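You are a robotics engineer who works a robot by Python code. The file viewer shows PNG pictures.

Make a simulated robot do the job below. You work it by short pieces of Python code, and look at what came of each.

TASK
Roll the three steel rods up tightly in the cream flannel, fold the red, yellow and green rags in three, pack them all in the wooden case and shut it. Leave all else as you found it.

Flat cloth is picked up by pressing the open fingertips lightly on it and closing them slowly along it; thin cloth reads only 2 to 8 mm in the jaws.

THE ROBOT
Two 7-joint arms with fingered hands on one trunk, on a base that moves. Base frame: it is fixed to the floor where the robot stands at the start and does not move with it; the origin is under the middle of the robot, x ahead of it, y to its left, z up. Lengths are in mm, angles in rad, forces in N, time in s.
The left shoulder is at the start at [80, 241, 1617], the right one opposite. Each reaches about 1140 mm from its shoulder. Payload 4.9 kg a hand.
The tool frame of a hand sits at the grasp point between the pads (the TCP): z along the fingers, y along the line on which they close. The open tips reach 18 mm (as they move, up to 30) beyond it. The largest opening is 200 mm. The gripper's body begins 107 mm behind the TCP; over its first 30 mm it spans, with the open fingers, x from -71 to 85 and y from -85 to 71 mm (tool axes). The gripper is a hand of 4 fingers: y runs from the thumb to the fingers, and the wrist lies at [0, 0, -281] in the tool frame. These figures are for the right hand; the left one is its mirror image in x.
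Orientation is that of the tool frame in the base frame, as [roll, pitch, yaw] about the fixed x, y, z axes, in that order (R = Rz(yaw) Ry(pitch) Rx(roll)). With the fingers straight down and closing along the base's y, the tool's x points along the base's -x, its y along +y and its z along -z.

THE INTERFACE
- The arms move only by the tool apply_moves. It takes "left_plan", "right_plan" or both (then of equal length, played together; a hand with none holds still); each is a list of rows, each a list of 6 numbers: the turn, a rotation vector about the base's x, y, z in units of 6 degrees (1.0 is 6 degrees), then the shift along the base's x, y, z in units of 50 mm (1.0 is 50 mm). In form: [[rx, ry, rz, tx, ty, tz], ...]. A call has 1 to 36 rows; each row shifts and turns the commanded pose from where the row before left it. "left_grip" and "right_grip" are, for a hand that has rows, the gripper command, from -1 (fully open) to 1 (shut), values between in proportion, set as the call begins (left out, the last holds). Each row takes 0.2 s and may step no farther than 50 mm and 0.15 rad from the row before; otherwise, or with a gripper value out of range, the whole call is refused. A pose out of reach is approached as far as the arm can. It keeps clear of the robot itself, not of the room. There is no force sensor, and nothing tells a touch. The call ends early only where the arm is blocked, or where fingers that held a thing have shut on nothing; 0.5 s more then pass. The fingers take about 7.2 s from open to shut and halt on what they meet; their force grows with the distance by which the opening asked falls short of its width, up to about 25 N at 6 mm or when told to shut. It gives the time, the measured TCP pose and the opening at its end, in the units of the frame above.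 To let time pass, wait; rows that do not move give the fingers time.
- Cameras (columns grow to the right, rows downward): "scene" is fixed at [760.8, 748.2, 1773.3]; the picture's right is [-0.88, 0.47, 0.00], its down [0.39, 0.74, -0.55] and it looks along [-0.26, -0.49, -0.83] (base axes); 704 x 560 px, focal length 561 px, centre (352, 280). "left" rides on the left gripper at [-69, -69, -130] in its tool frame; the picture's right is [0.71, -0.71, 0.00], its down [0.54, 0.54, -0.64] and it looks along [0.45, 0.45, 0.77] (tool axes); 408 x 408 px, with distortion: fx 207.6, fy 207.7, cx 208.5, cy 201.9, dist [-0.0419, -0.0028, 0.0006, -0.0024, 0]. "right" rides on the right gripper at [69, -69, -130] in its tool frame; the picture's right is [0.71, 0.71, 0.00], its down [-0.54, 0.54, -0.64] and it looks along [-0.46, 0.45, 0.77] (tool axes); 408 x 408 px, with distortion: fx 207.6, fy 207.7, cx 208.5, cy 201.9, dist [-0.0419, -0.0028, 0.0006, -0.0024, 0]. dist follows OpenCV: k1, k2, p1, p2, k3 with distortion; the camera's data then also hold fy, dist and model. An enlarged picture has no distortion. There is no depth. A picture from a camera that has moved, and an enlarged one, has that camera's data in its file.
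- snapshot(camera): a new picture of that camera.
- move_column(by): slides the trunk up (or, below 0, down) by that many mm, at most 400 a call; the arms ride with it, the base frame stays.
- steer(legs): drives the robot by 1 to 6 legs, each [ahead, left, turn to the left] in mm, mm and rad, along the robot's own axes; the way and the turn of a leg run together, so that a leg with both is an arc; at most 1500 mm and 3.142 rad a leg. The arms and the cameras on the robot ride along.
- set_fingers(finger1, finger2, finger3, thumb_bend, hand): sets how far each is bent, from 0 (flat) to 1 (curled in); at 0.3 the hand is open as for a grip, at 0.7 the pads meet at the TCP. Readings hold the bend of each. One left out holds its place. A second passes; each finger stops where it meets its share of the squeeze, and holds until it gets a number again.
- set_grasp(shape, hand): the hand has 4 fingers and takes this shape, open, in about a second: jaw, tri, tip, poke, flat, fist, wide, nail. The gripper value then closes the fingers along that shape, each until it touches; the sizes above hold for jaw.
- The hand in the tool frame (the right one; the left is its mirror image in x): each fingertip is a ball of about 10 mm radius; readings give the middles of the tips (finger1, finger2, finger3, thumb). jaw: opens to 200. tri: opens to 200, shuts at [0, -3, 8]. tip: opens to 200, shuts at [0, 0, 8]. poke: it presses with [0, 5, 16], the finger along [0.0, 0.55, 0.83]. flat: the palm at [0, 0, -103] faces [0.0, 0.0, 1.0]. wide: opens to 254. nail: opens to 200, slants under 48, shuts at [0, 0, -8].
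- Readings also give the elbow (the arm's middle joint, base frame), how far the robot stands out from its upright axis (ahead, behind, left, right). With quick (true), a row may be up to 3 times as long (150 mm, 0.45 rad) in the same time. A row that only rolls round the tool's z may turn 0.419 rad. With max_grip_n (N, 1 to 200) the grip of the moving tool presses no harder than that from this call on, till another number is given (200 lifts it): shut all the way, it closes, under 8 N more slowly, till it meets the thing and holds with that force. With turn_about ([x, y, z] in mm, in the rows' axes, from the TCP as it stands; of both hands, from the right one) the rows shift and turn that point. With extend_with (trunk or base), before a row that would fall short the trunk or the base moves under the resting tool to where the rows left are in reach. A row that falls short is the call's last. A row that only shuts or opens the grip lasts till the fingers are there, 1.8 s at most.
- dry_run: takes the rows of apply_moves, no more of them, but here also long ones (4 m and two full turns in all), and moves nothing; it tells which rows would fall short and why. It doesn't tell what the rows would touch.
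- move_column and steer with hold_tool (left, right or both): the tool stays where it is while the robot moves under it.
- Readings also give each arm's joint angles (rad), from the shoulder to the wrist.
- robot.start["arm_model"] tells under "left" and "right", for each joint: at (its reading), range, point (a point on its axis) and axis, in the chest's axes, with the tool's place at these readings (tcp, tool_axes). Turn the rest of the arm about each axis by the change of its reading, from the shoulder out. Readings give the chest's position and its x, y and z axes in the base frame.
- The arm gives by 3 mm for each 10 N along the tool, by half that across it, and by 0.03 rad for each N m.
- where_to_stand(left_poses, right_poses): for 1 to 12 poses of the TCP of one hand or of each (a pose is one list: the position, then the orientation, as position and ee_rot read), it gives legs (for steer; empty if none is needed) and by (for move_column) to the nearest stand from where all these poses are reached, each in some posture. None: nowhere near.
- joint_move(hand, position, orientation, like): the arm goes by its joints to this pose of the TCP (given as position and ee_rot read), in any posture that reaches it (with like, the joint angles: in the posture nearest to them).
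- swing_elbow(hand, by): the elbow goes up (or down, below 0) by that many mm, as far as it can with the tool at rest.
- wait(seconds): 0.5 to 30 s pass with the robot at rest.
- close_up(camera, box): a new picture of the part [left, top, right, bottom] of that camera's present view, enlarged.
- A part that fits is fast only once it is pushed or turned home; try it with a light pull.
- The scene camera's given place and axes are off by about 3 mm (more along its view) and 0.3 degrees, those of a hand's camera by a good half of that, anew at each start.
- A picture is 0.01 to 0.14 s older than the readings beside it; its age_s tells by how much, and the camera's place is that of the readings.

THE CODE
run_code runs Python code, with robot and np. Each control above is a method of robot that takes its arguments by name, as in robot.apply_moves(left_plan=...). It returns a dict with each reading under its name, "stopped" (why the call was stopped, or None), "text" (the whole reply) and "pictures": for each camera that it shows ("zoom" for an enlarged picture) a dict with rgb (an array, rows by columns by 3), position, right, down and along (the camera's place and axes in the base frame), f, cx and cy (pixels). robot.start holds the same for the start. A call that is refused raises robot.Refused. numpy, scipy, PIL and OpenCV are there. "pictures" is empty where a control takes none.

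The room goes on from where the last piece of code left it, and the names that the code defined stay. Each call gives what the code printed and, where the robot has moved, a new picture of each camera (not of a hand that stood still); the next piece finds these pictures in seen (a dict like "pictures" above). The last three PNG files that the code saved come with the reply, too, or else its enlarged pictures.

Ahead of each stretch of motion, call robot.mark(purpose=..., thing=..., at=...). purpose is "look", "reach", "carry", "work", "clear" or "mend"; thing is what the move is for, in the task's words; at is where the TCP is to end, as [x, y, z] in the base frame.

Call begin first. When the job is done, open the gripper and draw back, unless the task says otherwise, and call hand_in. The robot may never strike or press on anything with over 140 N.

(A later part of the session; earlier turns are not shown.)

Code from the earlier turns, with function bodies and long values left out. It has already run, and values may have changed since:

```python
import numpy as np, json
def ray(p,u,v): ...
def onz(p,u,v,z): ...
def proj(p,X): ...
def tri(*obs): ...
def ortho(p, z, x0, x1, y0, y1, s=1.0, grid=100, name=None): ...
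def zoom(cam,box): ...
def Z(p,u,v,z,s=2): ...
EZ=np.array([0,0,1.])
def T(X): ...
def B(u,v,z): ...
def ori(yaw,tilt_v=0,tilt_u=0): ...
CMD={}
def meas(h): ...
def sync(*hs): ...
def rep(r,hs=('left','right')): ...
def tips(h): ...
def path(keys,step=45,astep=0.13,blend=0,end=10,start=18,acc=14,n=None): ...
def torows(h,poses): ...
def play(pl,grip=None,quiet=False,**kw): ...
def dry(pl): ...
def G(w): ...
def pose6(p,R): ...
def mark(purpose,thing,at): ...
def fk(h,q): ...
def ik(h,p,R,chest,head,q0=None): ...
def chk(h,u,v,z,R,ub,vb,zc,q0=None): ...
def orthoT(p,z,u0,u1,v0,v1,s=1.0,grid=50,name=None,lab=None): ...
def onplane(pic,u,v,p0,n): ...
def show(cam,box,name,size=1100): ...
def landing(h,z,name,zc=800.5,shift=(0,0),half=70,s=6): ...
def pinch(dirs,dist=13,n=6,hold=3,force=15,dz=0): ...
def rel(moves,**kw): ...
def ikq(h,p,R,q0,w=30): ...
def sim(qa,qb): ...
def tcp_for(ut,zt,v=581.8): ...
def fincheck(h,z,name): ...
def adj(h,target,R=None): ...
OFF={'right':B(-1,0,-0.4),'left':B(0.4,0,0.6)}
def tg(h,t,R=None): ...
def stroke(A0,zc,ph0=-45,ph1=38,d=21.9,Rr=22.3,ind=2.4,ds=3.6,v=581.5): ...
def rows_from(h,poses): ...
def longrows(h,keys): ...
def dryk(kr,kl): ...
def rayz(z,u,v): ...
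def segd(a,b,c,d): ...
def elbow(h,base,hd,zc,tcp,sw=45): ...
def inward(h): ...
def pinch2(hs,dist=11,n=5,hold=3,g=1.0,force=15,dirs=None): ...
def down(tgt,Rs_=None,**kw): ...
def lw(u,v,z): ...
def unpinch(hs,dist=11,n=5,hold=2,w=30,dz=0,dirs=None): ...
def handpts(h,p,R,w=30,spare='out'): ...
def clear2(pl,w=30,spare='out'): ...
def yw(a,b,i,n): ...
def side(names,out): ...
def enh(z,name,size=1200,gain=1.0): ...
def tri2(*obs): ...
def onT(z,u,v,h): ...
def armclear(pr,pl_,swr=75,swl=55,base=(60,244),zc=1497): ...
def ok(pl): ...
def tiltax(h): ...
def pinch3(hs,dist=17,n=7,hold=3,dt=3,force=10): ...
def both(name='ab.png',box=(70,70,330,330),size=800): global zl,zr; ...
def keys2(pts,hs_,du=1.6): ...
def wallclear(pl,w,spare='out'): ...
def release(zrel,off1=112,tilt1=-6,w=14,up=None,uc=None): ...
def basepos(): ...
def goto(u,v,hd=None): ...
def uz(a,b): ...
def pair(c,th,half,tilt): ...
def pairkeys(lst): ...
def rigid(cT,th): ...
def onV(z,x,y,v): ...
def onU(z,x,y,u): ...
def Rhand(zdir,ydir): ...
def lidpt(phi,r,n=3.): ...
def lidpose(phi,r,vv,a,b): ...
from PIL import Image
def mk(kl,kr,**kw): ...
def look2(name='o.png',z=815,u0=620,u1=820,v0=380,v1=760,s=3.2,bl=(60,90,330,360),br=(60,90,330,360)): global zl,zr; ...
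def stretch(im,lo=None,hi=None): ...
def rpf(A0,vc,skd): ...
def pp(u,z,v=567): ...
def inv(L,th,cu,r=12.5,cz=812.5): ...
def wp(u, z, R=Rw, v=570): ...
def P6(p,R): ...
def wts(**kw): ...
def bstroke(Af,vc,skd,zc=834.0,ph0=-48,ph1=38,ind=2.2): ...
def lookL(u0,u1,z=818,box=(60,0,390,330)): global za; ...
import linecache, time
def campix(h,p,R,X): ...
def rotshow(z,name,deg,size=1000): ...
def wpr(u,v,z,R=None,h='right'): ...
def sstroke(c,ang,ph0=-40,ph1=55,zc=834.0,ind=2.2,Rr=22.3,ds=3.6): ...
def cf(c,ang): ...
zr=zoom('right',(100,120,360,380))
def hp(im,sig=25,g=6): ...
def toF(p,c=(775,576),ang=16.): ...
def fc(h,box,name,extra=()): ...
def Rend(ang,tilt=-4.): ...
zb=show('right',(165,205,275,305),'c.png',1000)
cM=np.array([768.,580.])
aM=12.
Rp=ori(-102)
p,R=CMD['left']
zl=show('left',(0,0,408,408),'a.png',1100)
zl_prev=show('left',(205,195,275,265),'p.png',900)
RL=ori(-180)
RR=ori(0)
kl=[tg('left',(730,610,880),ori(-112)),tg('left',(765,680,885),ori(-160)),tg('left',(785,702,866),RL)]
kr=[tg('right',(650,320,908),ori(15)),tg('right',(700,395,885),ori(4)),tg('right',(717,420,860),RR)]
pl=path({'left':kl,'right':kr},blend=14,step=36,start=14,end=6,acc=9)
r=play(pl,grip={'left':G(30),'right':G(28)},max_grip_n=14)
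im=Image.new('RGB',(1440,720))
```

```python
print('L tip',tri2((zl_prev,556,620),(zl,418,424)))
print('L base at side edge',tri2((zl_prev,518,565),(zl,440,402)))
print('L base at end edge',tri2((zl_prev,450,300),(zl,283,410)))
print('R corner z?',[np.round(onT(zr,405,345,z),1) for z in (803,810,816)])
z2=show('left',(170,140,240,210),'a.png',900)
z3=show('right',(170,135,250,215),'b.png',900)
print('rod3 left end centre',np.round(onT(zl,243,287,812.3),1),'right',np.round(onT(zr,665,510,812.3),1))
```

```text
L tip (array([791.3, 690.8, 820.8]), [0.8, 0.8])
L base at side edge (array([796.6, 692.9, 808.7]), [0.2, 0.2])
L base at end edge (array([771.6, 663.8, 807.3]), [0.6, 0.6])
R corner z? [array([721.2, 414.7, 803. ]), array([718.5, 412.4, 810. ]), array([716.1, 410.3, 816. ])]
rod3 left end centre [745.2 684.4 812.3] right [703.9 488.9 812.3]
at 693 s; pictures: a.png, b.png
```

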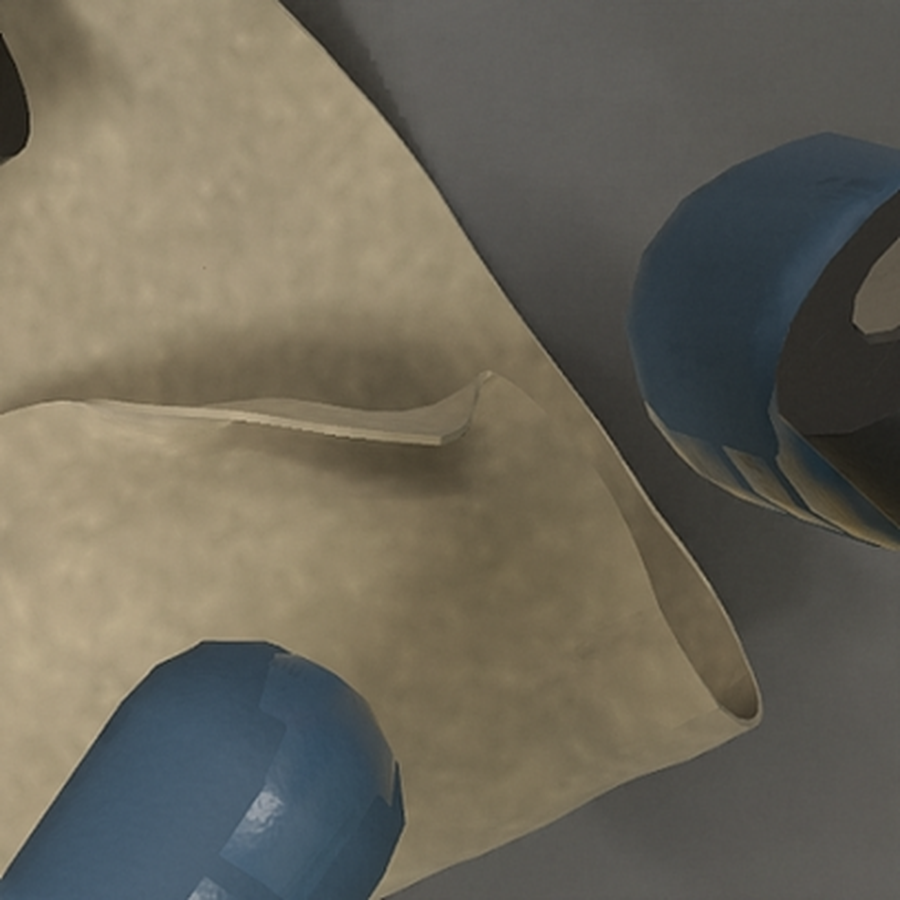

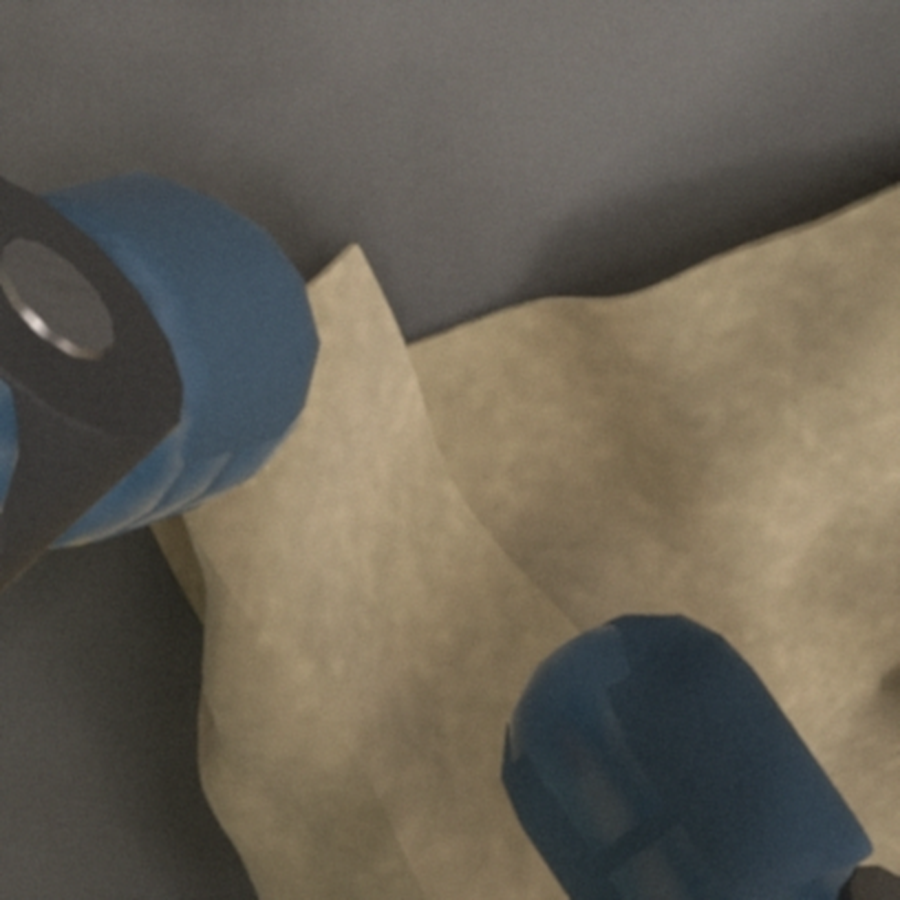

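```python
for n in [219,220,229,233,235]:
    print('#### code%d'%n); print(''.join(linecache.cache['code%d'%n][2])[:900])
print(tri2((zr,405,345),(show('left',(0,0,408,408),'x.png',408),0,0)) if False else '')
zq=show('right',(165,135,255,225),'b.png',1000); stretch(Image.open('b.png')).save('b.png')
zs=show('scene',(335,465,405,535),'s.png',900)
```

```text
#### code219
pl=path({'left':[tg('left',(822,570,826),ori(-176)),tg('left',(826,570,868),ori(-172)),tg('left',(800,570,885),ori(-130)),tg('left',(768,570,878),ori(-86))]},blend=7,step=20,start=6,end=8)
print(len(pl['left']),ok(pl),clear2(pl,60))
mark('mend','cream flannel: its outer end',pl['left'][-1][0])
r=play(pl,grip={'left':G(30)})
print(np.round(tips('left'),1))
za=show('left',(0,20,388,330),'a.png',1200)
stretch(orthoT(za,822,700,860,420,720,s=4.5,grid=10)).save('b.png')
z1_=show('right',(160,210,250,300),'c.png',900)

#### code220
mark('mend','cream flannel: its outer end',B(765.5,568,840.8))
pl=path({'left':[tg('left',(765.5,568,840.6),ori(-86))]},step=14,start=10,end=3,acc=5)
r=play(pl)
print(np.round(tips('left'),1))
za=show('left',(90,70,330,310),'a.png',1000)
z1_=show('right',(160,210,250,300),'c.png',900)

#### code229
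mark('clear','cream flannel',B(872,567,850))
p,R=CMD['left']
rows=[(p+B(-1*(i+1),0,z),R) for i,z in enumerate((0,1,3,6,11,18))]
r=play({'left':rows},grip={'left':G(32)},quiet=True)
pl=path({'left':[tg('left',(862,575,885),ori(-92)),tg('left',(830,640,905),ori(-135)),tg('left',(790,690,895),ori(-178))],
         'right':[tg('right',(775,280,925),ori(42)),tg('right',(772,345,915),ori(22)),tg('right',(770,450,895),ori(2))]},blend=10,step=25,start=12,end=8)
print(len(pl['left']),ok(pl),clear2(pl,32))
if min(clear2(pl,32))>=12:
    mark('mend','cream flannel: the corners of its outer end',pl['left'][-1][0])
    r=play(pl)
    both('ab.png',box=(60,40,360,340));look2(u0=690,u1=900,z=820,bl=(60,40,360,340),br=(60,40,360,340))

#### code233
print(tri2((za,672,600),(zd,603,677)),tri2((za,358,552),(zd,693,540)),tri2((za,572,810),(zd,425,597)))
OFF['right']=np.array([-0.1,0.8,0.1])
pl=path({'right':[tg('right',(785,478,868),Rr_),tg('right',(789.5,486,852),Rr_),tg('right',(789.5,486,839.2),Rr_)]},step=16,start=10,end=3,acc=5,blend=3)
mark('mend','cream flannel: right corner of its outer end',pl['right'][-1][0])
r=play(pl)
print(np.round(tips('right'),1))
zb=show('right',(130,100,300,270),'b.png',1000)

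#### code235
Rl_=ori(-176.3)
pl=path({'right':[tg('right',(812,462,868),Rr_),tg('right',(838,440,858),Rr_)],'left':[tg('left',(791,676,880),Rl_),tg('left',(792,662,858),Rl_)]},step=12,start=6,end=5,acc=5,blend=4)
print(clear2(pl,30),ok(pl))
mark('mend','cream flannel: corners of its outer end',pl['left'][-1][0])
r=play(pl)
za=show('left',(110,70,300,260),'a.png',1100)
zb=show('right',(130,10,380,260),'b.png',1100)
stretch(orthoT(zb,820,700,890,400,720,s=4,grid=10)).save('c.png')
at 693 s; pictures: b.png, s.png
```

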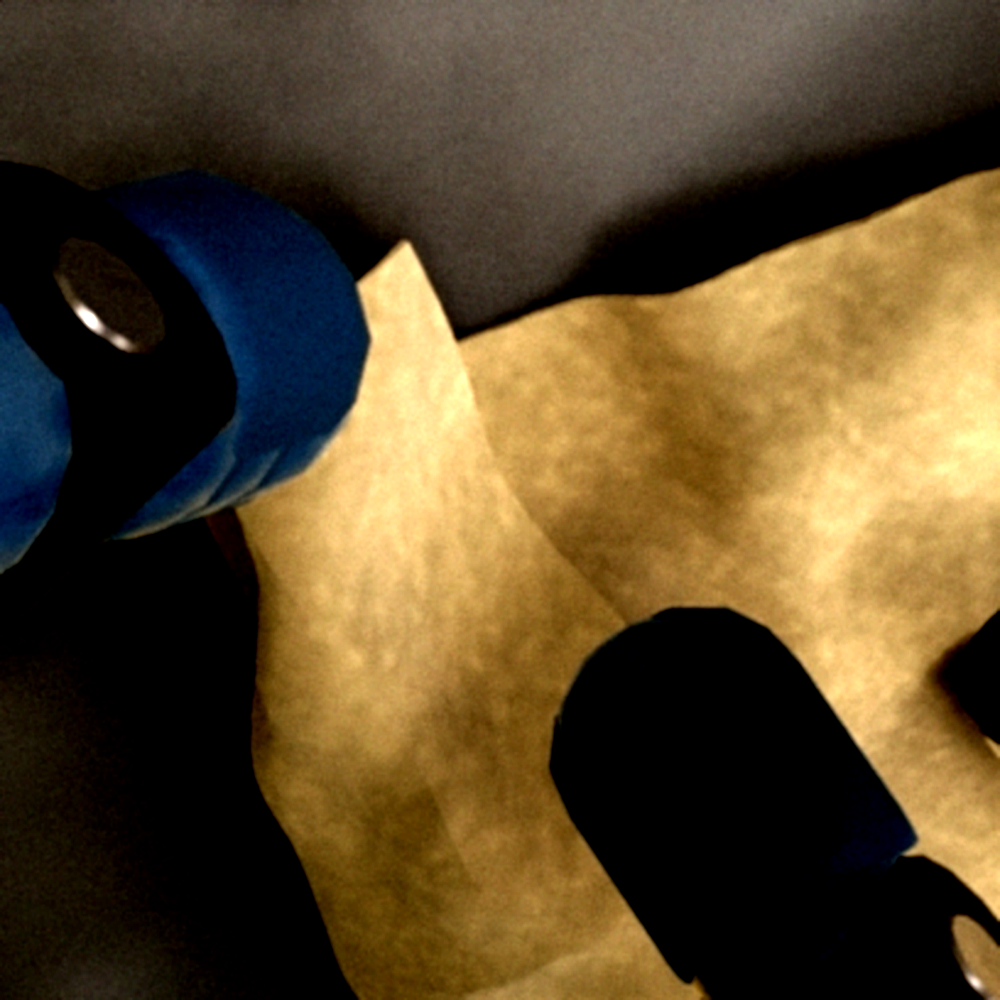

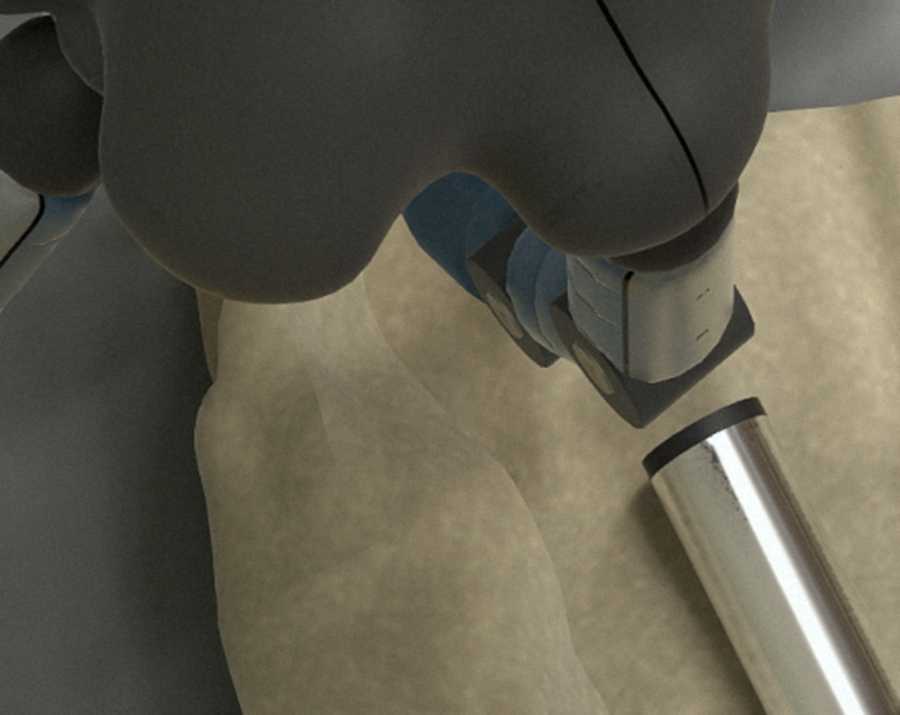

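```python
c3=np.array([724.5,586.6]); a3=11.9; F=cf(c3,a3)
for h in ('left','right'): OFF[h]=meas(h)[0]-CMD[h][0]
OFF['left']=np.array([0.5,-0.2,-1.7])
RL=ori(-102,0,-3); RR=ori(-45)
kl=[tg('left',(790,695,862),ori(-135,0,-2)),tg('left',F(-45,114.5,850),RL),tg('left',F(-45,114.5,838),RL)]
kr=[tg('right',(726,423,856),ori(-26)),tg('right',(733,427,848),RR),tg('right',(733,427,840),RR)]
pl=path({'left':kl,'right':kr},blend=6,step=40,start=16,end=6,acc=10)
print(len(pl['left']),ok(pl),clear2(pl,26))
mark('mend','cream flannel: corners of its far flap',B(*F(-45,114.5,823)))
r=play(pl,grip={'left':G(24)})
print(np.round(tips('left'),1),np.round(tips('right'),1))
both('ab.png',box=(130,105,270,245),size=800); zl['k']=zr['k']=800/zl['rgb'].shape[0]
landing('left',zl,'b.png',zc=815,half=50,s=7); landing('right',zr,'c.png',zc=814,half=50,s=7)
im=Image.new('RGB',(1400,700)); im.paste(Image.open('b.png'),(0,0)); im.paste(Image.open('c.png'),(700,0)); im.save('b.png'); Image.open('ab.png').save('ab.png')
```

```text
14 True [152, 152, 154, 156, 147, 132, 117, 102, 88, 76, 68, 63, 63, 63]
left t=696.1 T [792.8 689.5 837.3] err [ 1.1 -0.1 -2.4] rot err 0.2 w 22.6 tip bend [0.0, 0.65, 0.0, 0.65] q [0.524, 1.129, -1.861, 1.213, 1.262, -1.127, 0.609]
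right t=696.1 T [732.4 426.6 840.7] err [-0.9  1.8 -0.6] rot err 0.4 w 29.4 tip bend [0.0, 0.65, 0.0, 0.64] q [0.51, 1.236, -2.046, 1.414, 1.272, -1.07, 0.265]
[[763.6 548.4 856.5]
 [812.7 685.1 829.2]
 [822.8 832.6 842.4]
 [771.8 693.4 829. ]] [[628.5 529.1 853.9]
 [749.9 443.3 832.6]
 [836.3 324.6 854.1]
 [715.2 409.1 832.2]]
at 696 s; pictures: scene, right, left, c.png, b.png, ab.png
```

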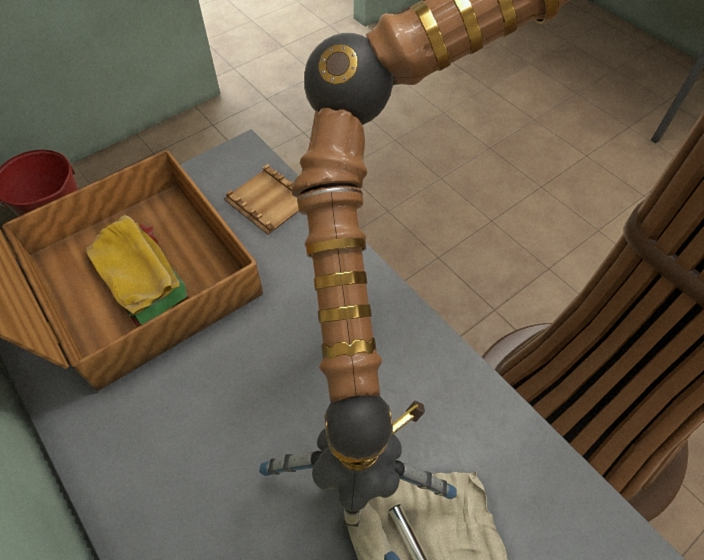

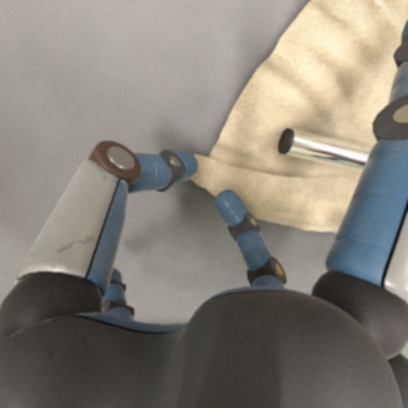

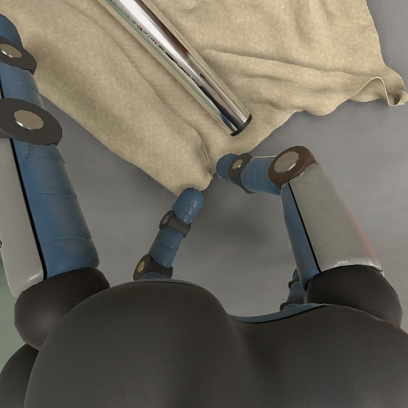

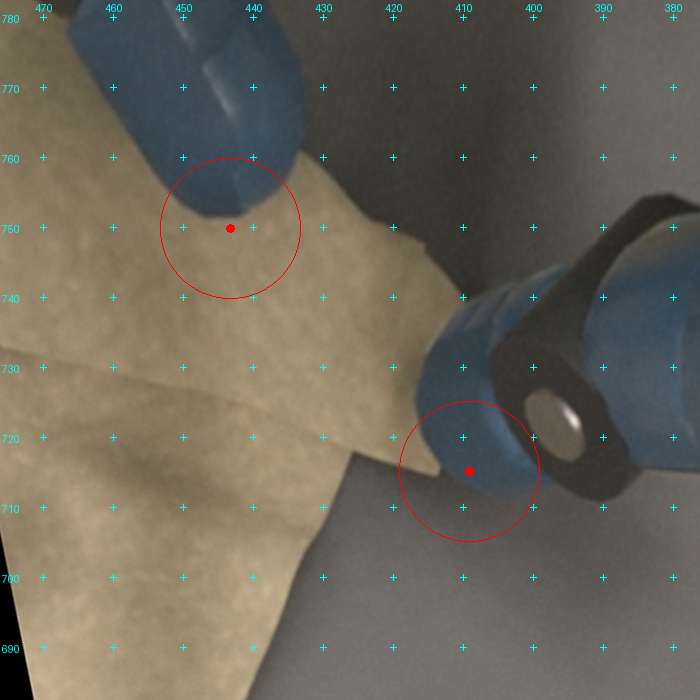

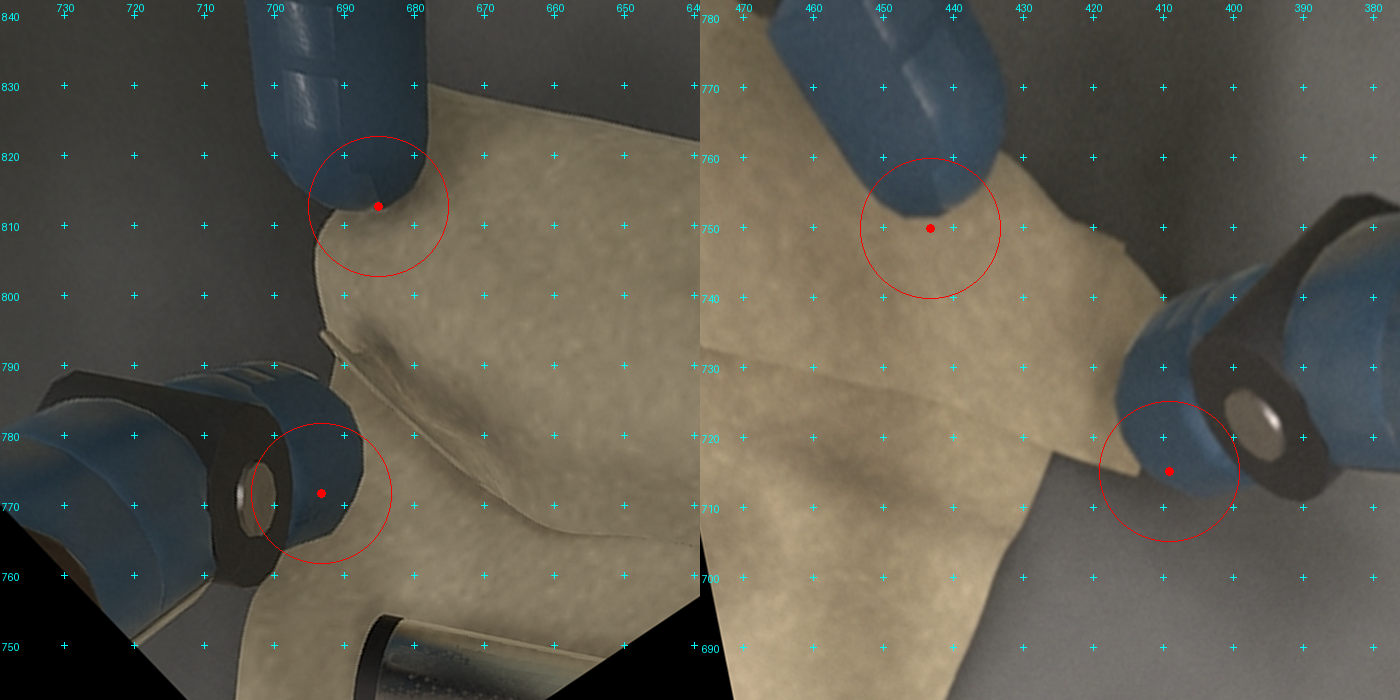

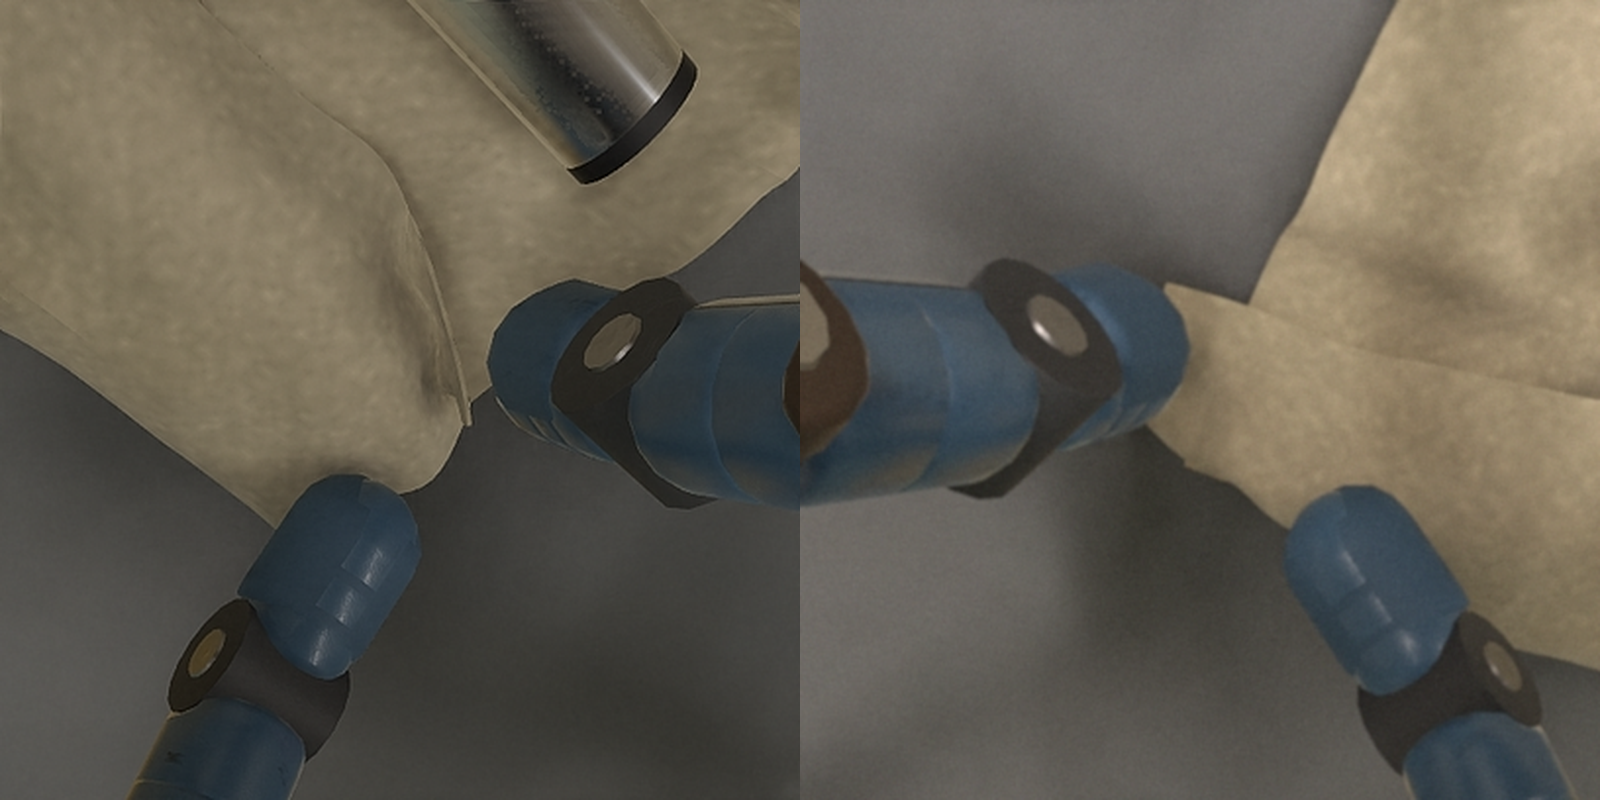

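```python
z4=show('right',(175,140,235,200),'a.png',1000)
print(tri2((z3,355,243),(zr,365,283)))
```

```text
(array([718.5, 413.2, 807.7]), [0.7, 0.7])
at 696 s; pictures: a.png
```

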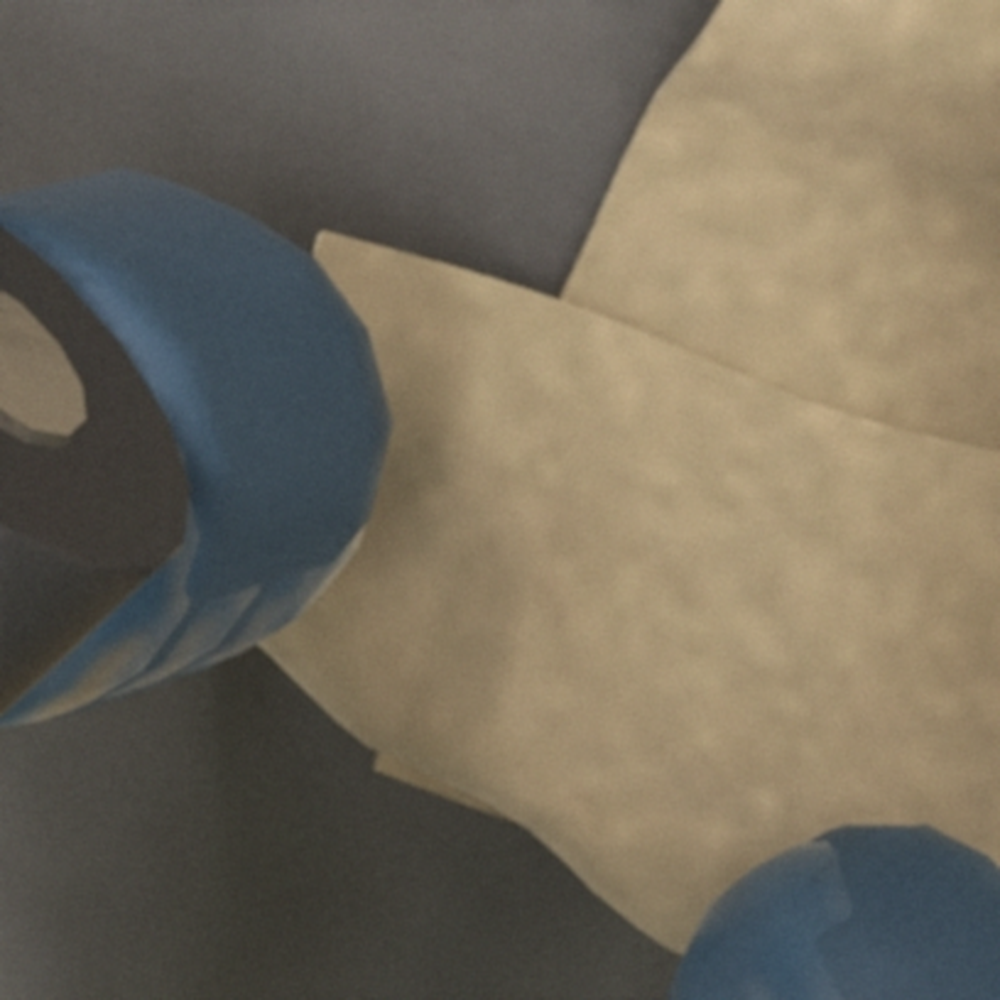

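```python
for h in ('left','right'): OFF[h]=meas(h)[0]-CMD[h][0]
RR=ori(-25)
kl=[tg('left',F(-45,114,833),RL),tg('left',F(-45,114,824),RL)]
kr=[tg('right',(728.8,413.2,836),RR),tg('right',(728.8,413.2,819.2),RR)]
pl=path({'left':kl,'right':kr},blend=2,step=25,start=20,end=4,acc=8,astep=0.12)
print(len(pl['left']))
r=play(pl)
print(np.round(tips('left'),1),np.round(tips('right'),1))
both('ab.png',box=(130,105,270,245),size=800)
```

```text
6
left t=697.8 T [791.3 689.7 824.9] err [ 0.3  0.7 -1.5] rot err 0.1 w 23.6 tip bend [0.0, 0.65, 0.0, 0.65] q [0.513, 1.121, -1.874, 1.189, 1.267, -1.105, 0.602]
right t=697.8 T [728.9 412.7 820. ] err [-0.8  1.3  0.2] rot err 0.3 w 29.5 tip bend [0.0, 0.65, 0.0, 0.64] q [0.51, 1.236, -2.098, 1.391, 1.278, -1.016, -0.086]
[[761.8 548.6 844.1]
 [812.9 684.2 817.4]
 [821.6 832.7 830. ]
 [770.3 693.6 816.6]] [[596.4 473.9 832.5]
 [739.5 433.1 811.8]
 [861.2 352.  834.1]
 [718.7 390.4 811.6]]
at 698 s; pictures: scene, right, left, ab.png
```

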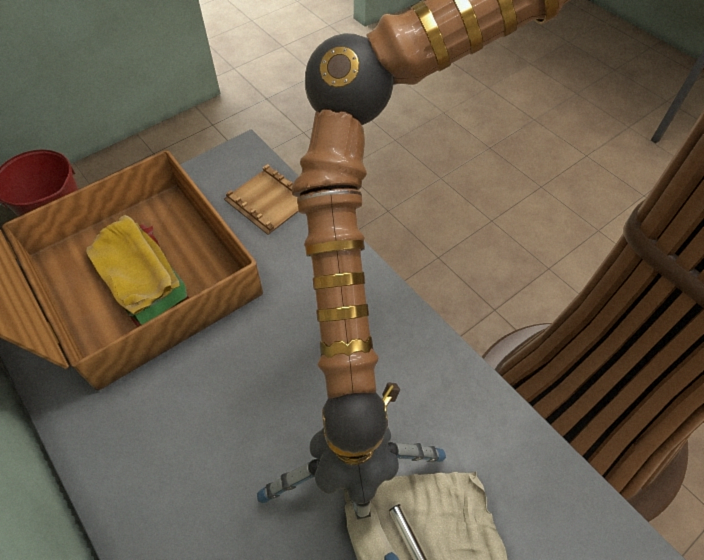

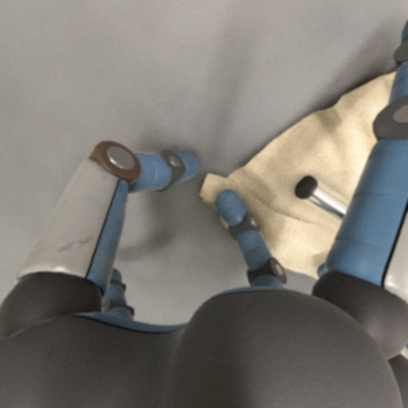

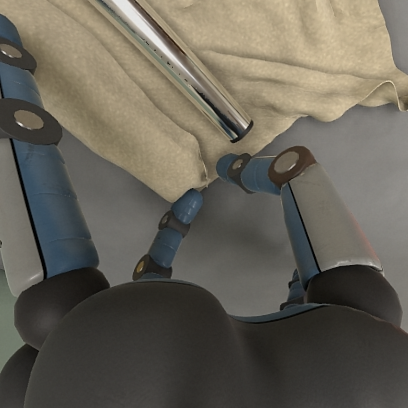

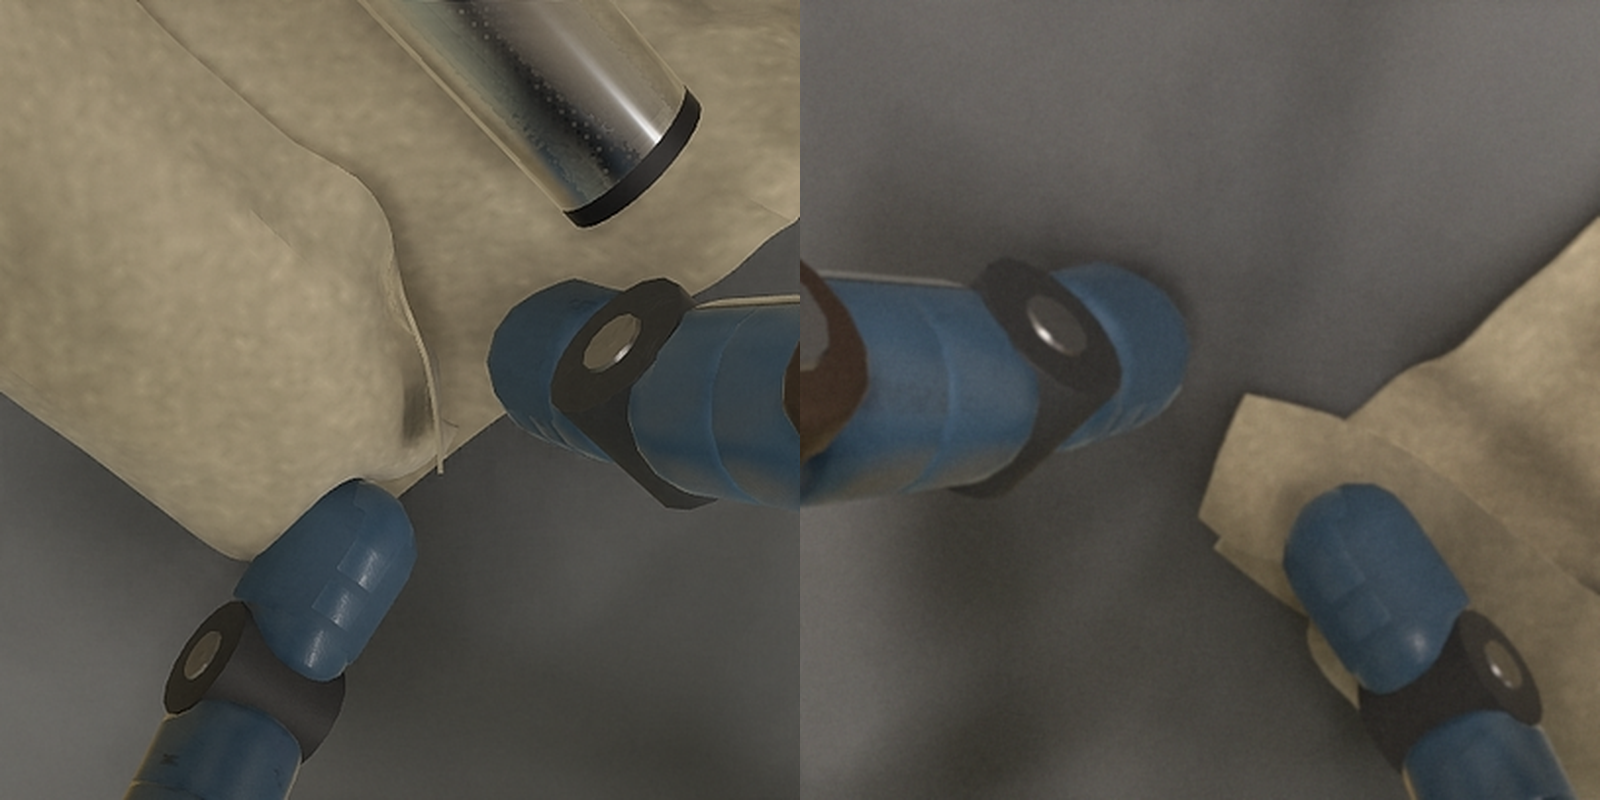

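```python
av=B(np.sin(np.radians(a3)),np.cos(np.radians(a3)),0); nv=B(-np.cos(np.radians(a3)),np.sin(np.radians(a3)),0)
pL,RLc=CMD['left'];pR,RRc=CMD['right'];dR=inward('right')
rl=[(pL-av*2.5*min(1,(i+1)/3)-EZ*0.5,RLc) for i in range(7)]
rr=[(pR+dR*16*min(1,(i+1)/5.5),RRc) for i in range(7)]
for z,o in ((3,1),(9,3),(16,5),(22,6)):
    rl.append((rl[6][0]+EZ*z+av*o+nv*o*0.6,RLc)); rr.append((rr[6][0]+EZ*z*1.1+nv*o*0.8,RRc))
mark('mend','cream flannel: lay its far flap over all three rods',rl[-1][0])
r=play({'left':rl,'right':rr},grip={'left':1.0,'right':1.0},max_grip_n=14)
both('ab.png',box=(90,70,330,310),size=800)
```

```text
left t=700.7 T [789.5 694.1 846.4] err [ 1.4  1.  -1.5] rot err 0.1 w 0.0 tip bend [0.23, 0.67, 0.25, 0.7] q [0.546, 1.143, -1.868, 1.25, 1.264, -1.136, 0.621]
right t=700.7 T [731.8 428.  843.5] err [ 0.1  1.2 -0.5] rot err 0.4 w 0.0 tip bend [0.14, 0.7, 0.14, 0.7] q [0.494, 1.264, -2.075, 1.422, 1.292, -1.047, -0.056]
at 701 s; pictures: scene, right, left, ab.png
```

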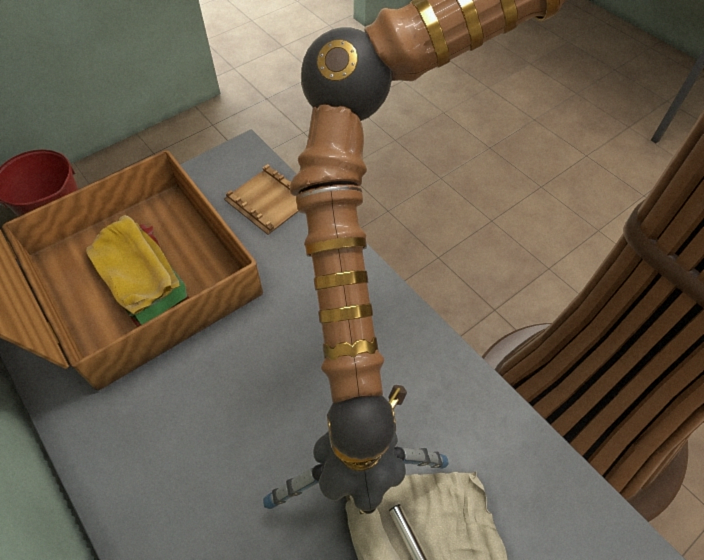

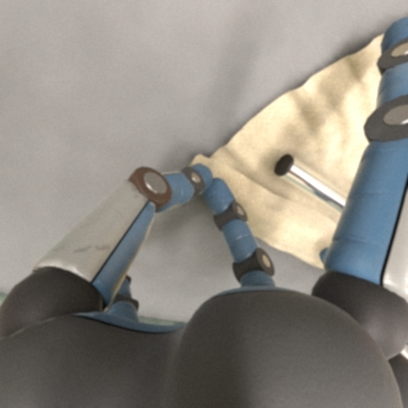

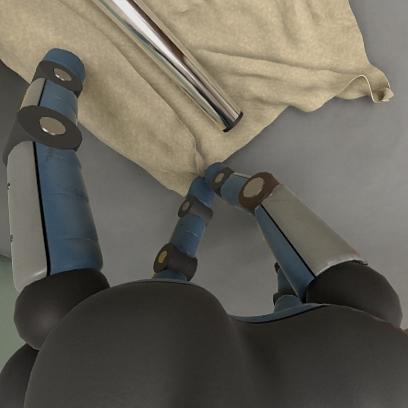

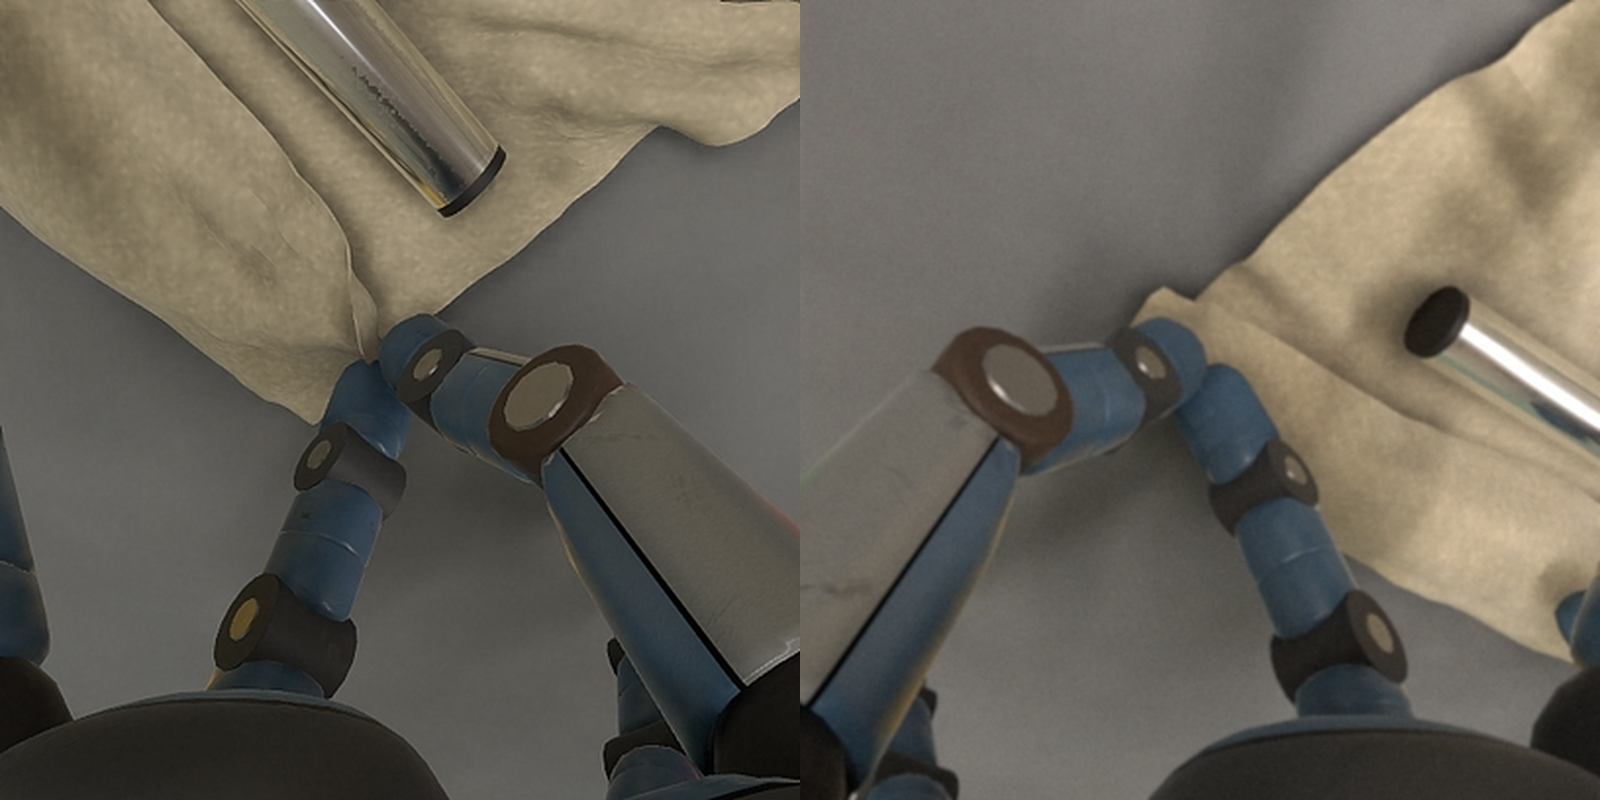

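```python
z4=show('right',(165,130,255,220),'a.png',1000)
stretch(orthoT(z4,804,680,780,390,490,s=8,grid=10)).save('b.png')
z5=show('left',(165,130,245,210),'c.png',900)
```

```text
at 701 s; pictures: a.png, b.png, c.png
```

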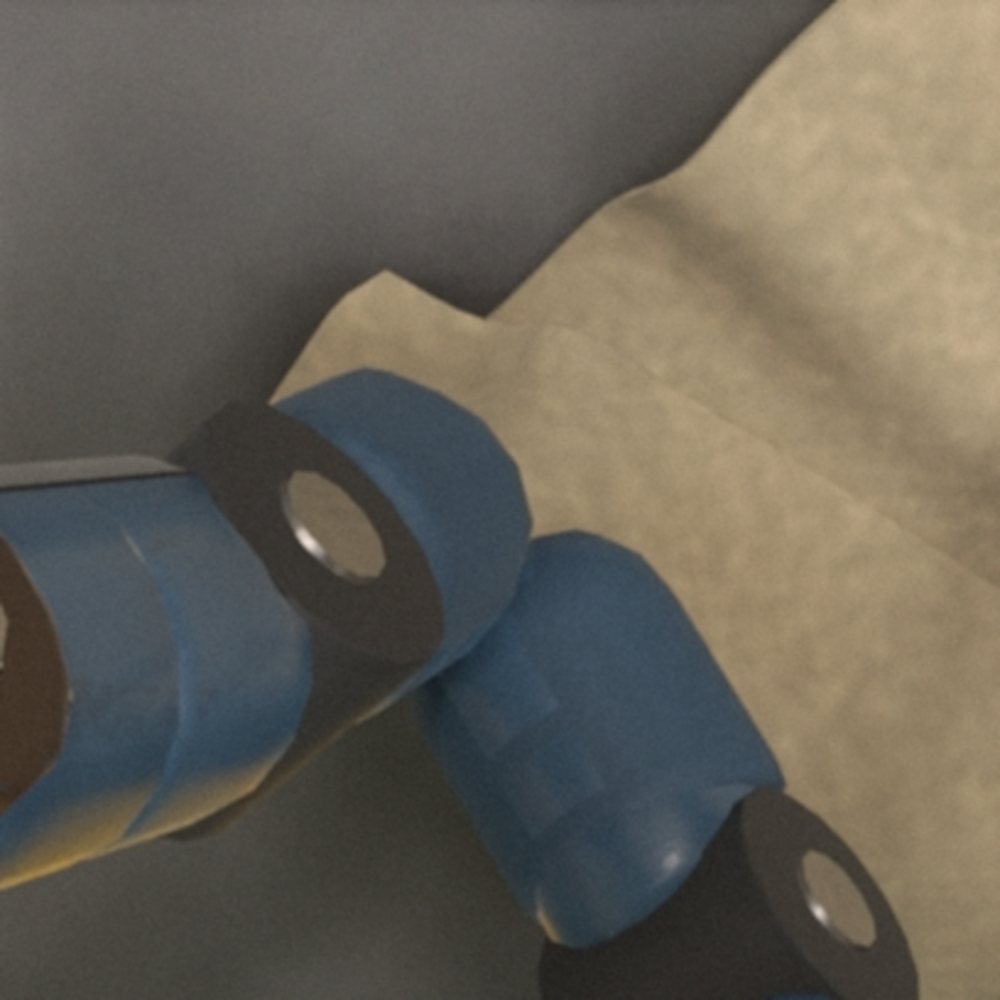

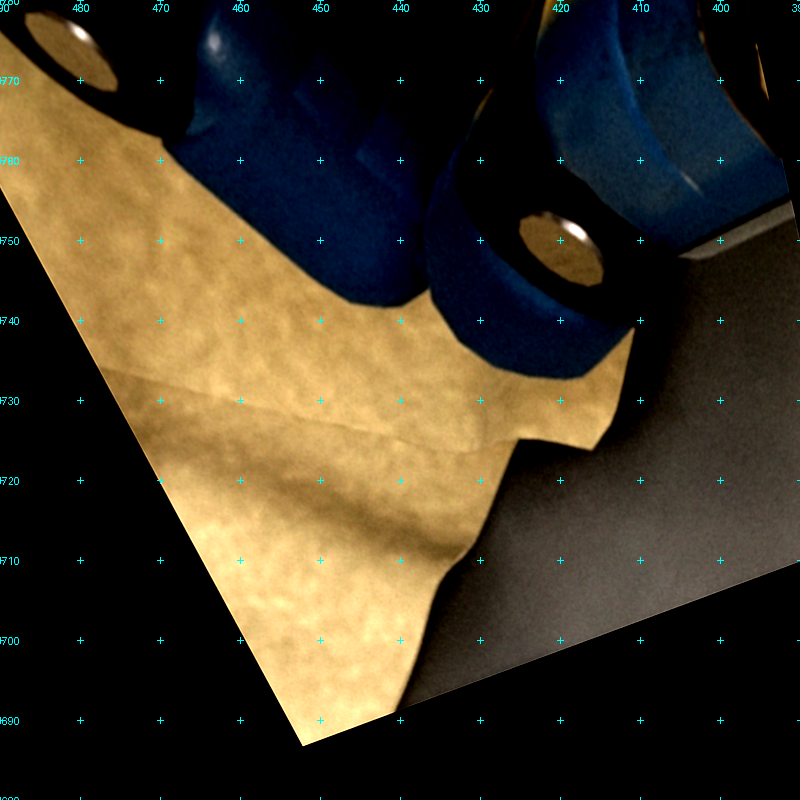

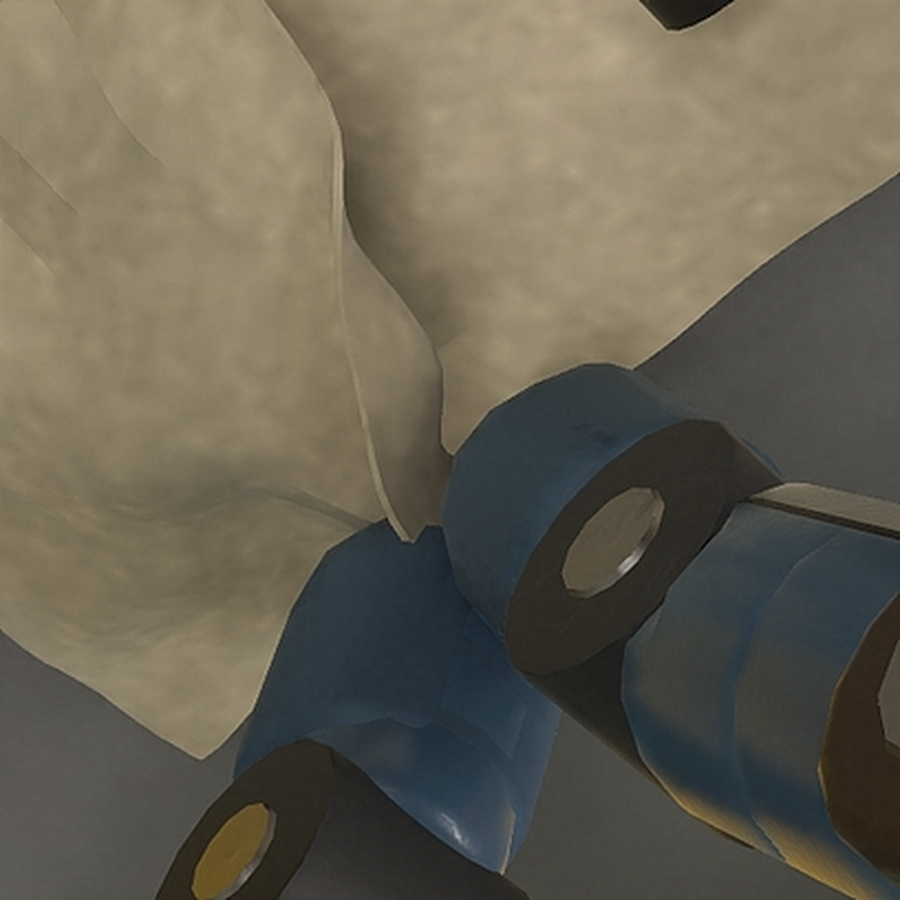

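```python
OFF['right']=meas('right')[0]-CMD['right'][0]
RR=ori(-12)
kr=[tg('right',(742,450,856),ori(-20)),tg('right',F(-50,-84,858),RR),tg('right',F(-50,-84,849),RR)]
pl=path({'right':kr},blend=5,step=14,start=8,end=4,acc=4)
print(len(pl['right']),ok(pl),clear2(pl,30,'in'),np.round(F(-50,-84,849),1))
mark('mend','cream flannel: right part of its far flap',B(*F(-50,-84,839)))
if min(clear2(pl,30,'in'))>=12:
    r=play(pl,grip={'right':G(28)})
    zr=show('right',(120,90,330,300),'a.png',1000); landing('right',zr,'b.png',zc=820,half=60,s=7)
```

```text
8 True [78, 71, 61, 48, 36, 27, 22, 20] [756.1 494.1 849. ]
right t=703.4 T [755.9 494.4 848.6] err [-0.1  1.5 -0.9] rot err 0.3 w 28.2 tip bend [0.0, 0.64, 0.0, 0.64] q [0.342, 1.251, -2.021, 1.288, 1.353, -1.065, -0.29]
at 703 s; pictures: scene, right, a.png, b.png
```

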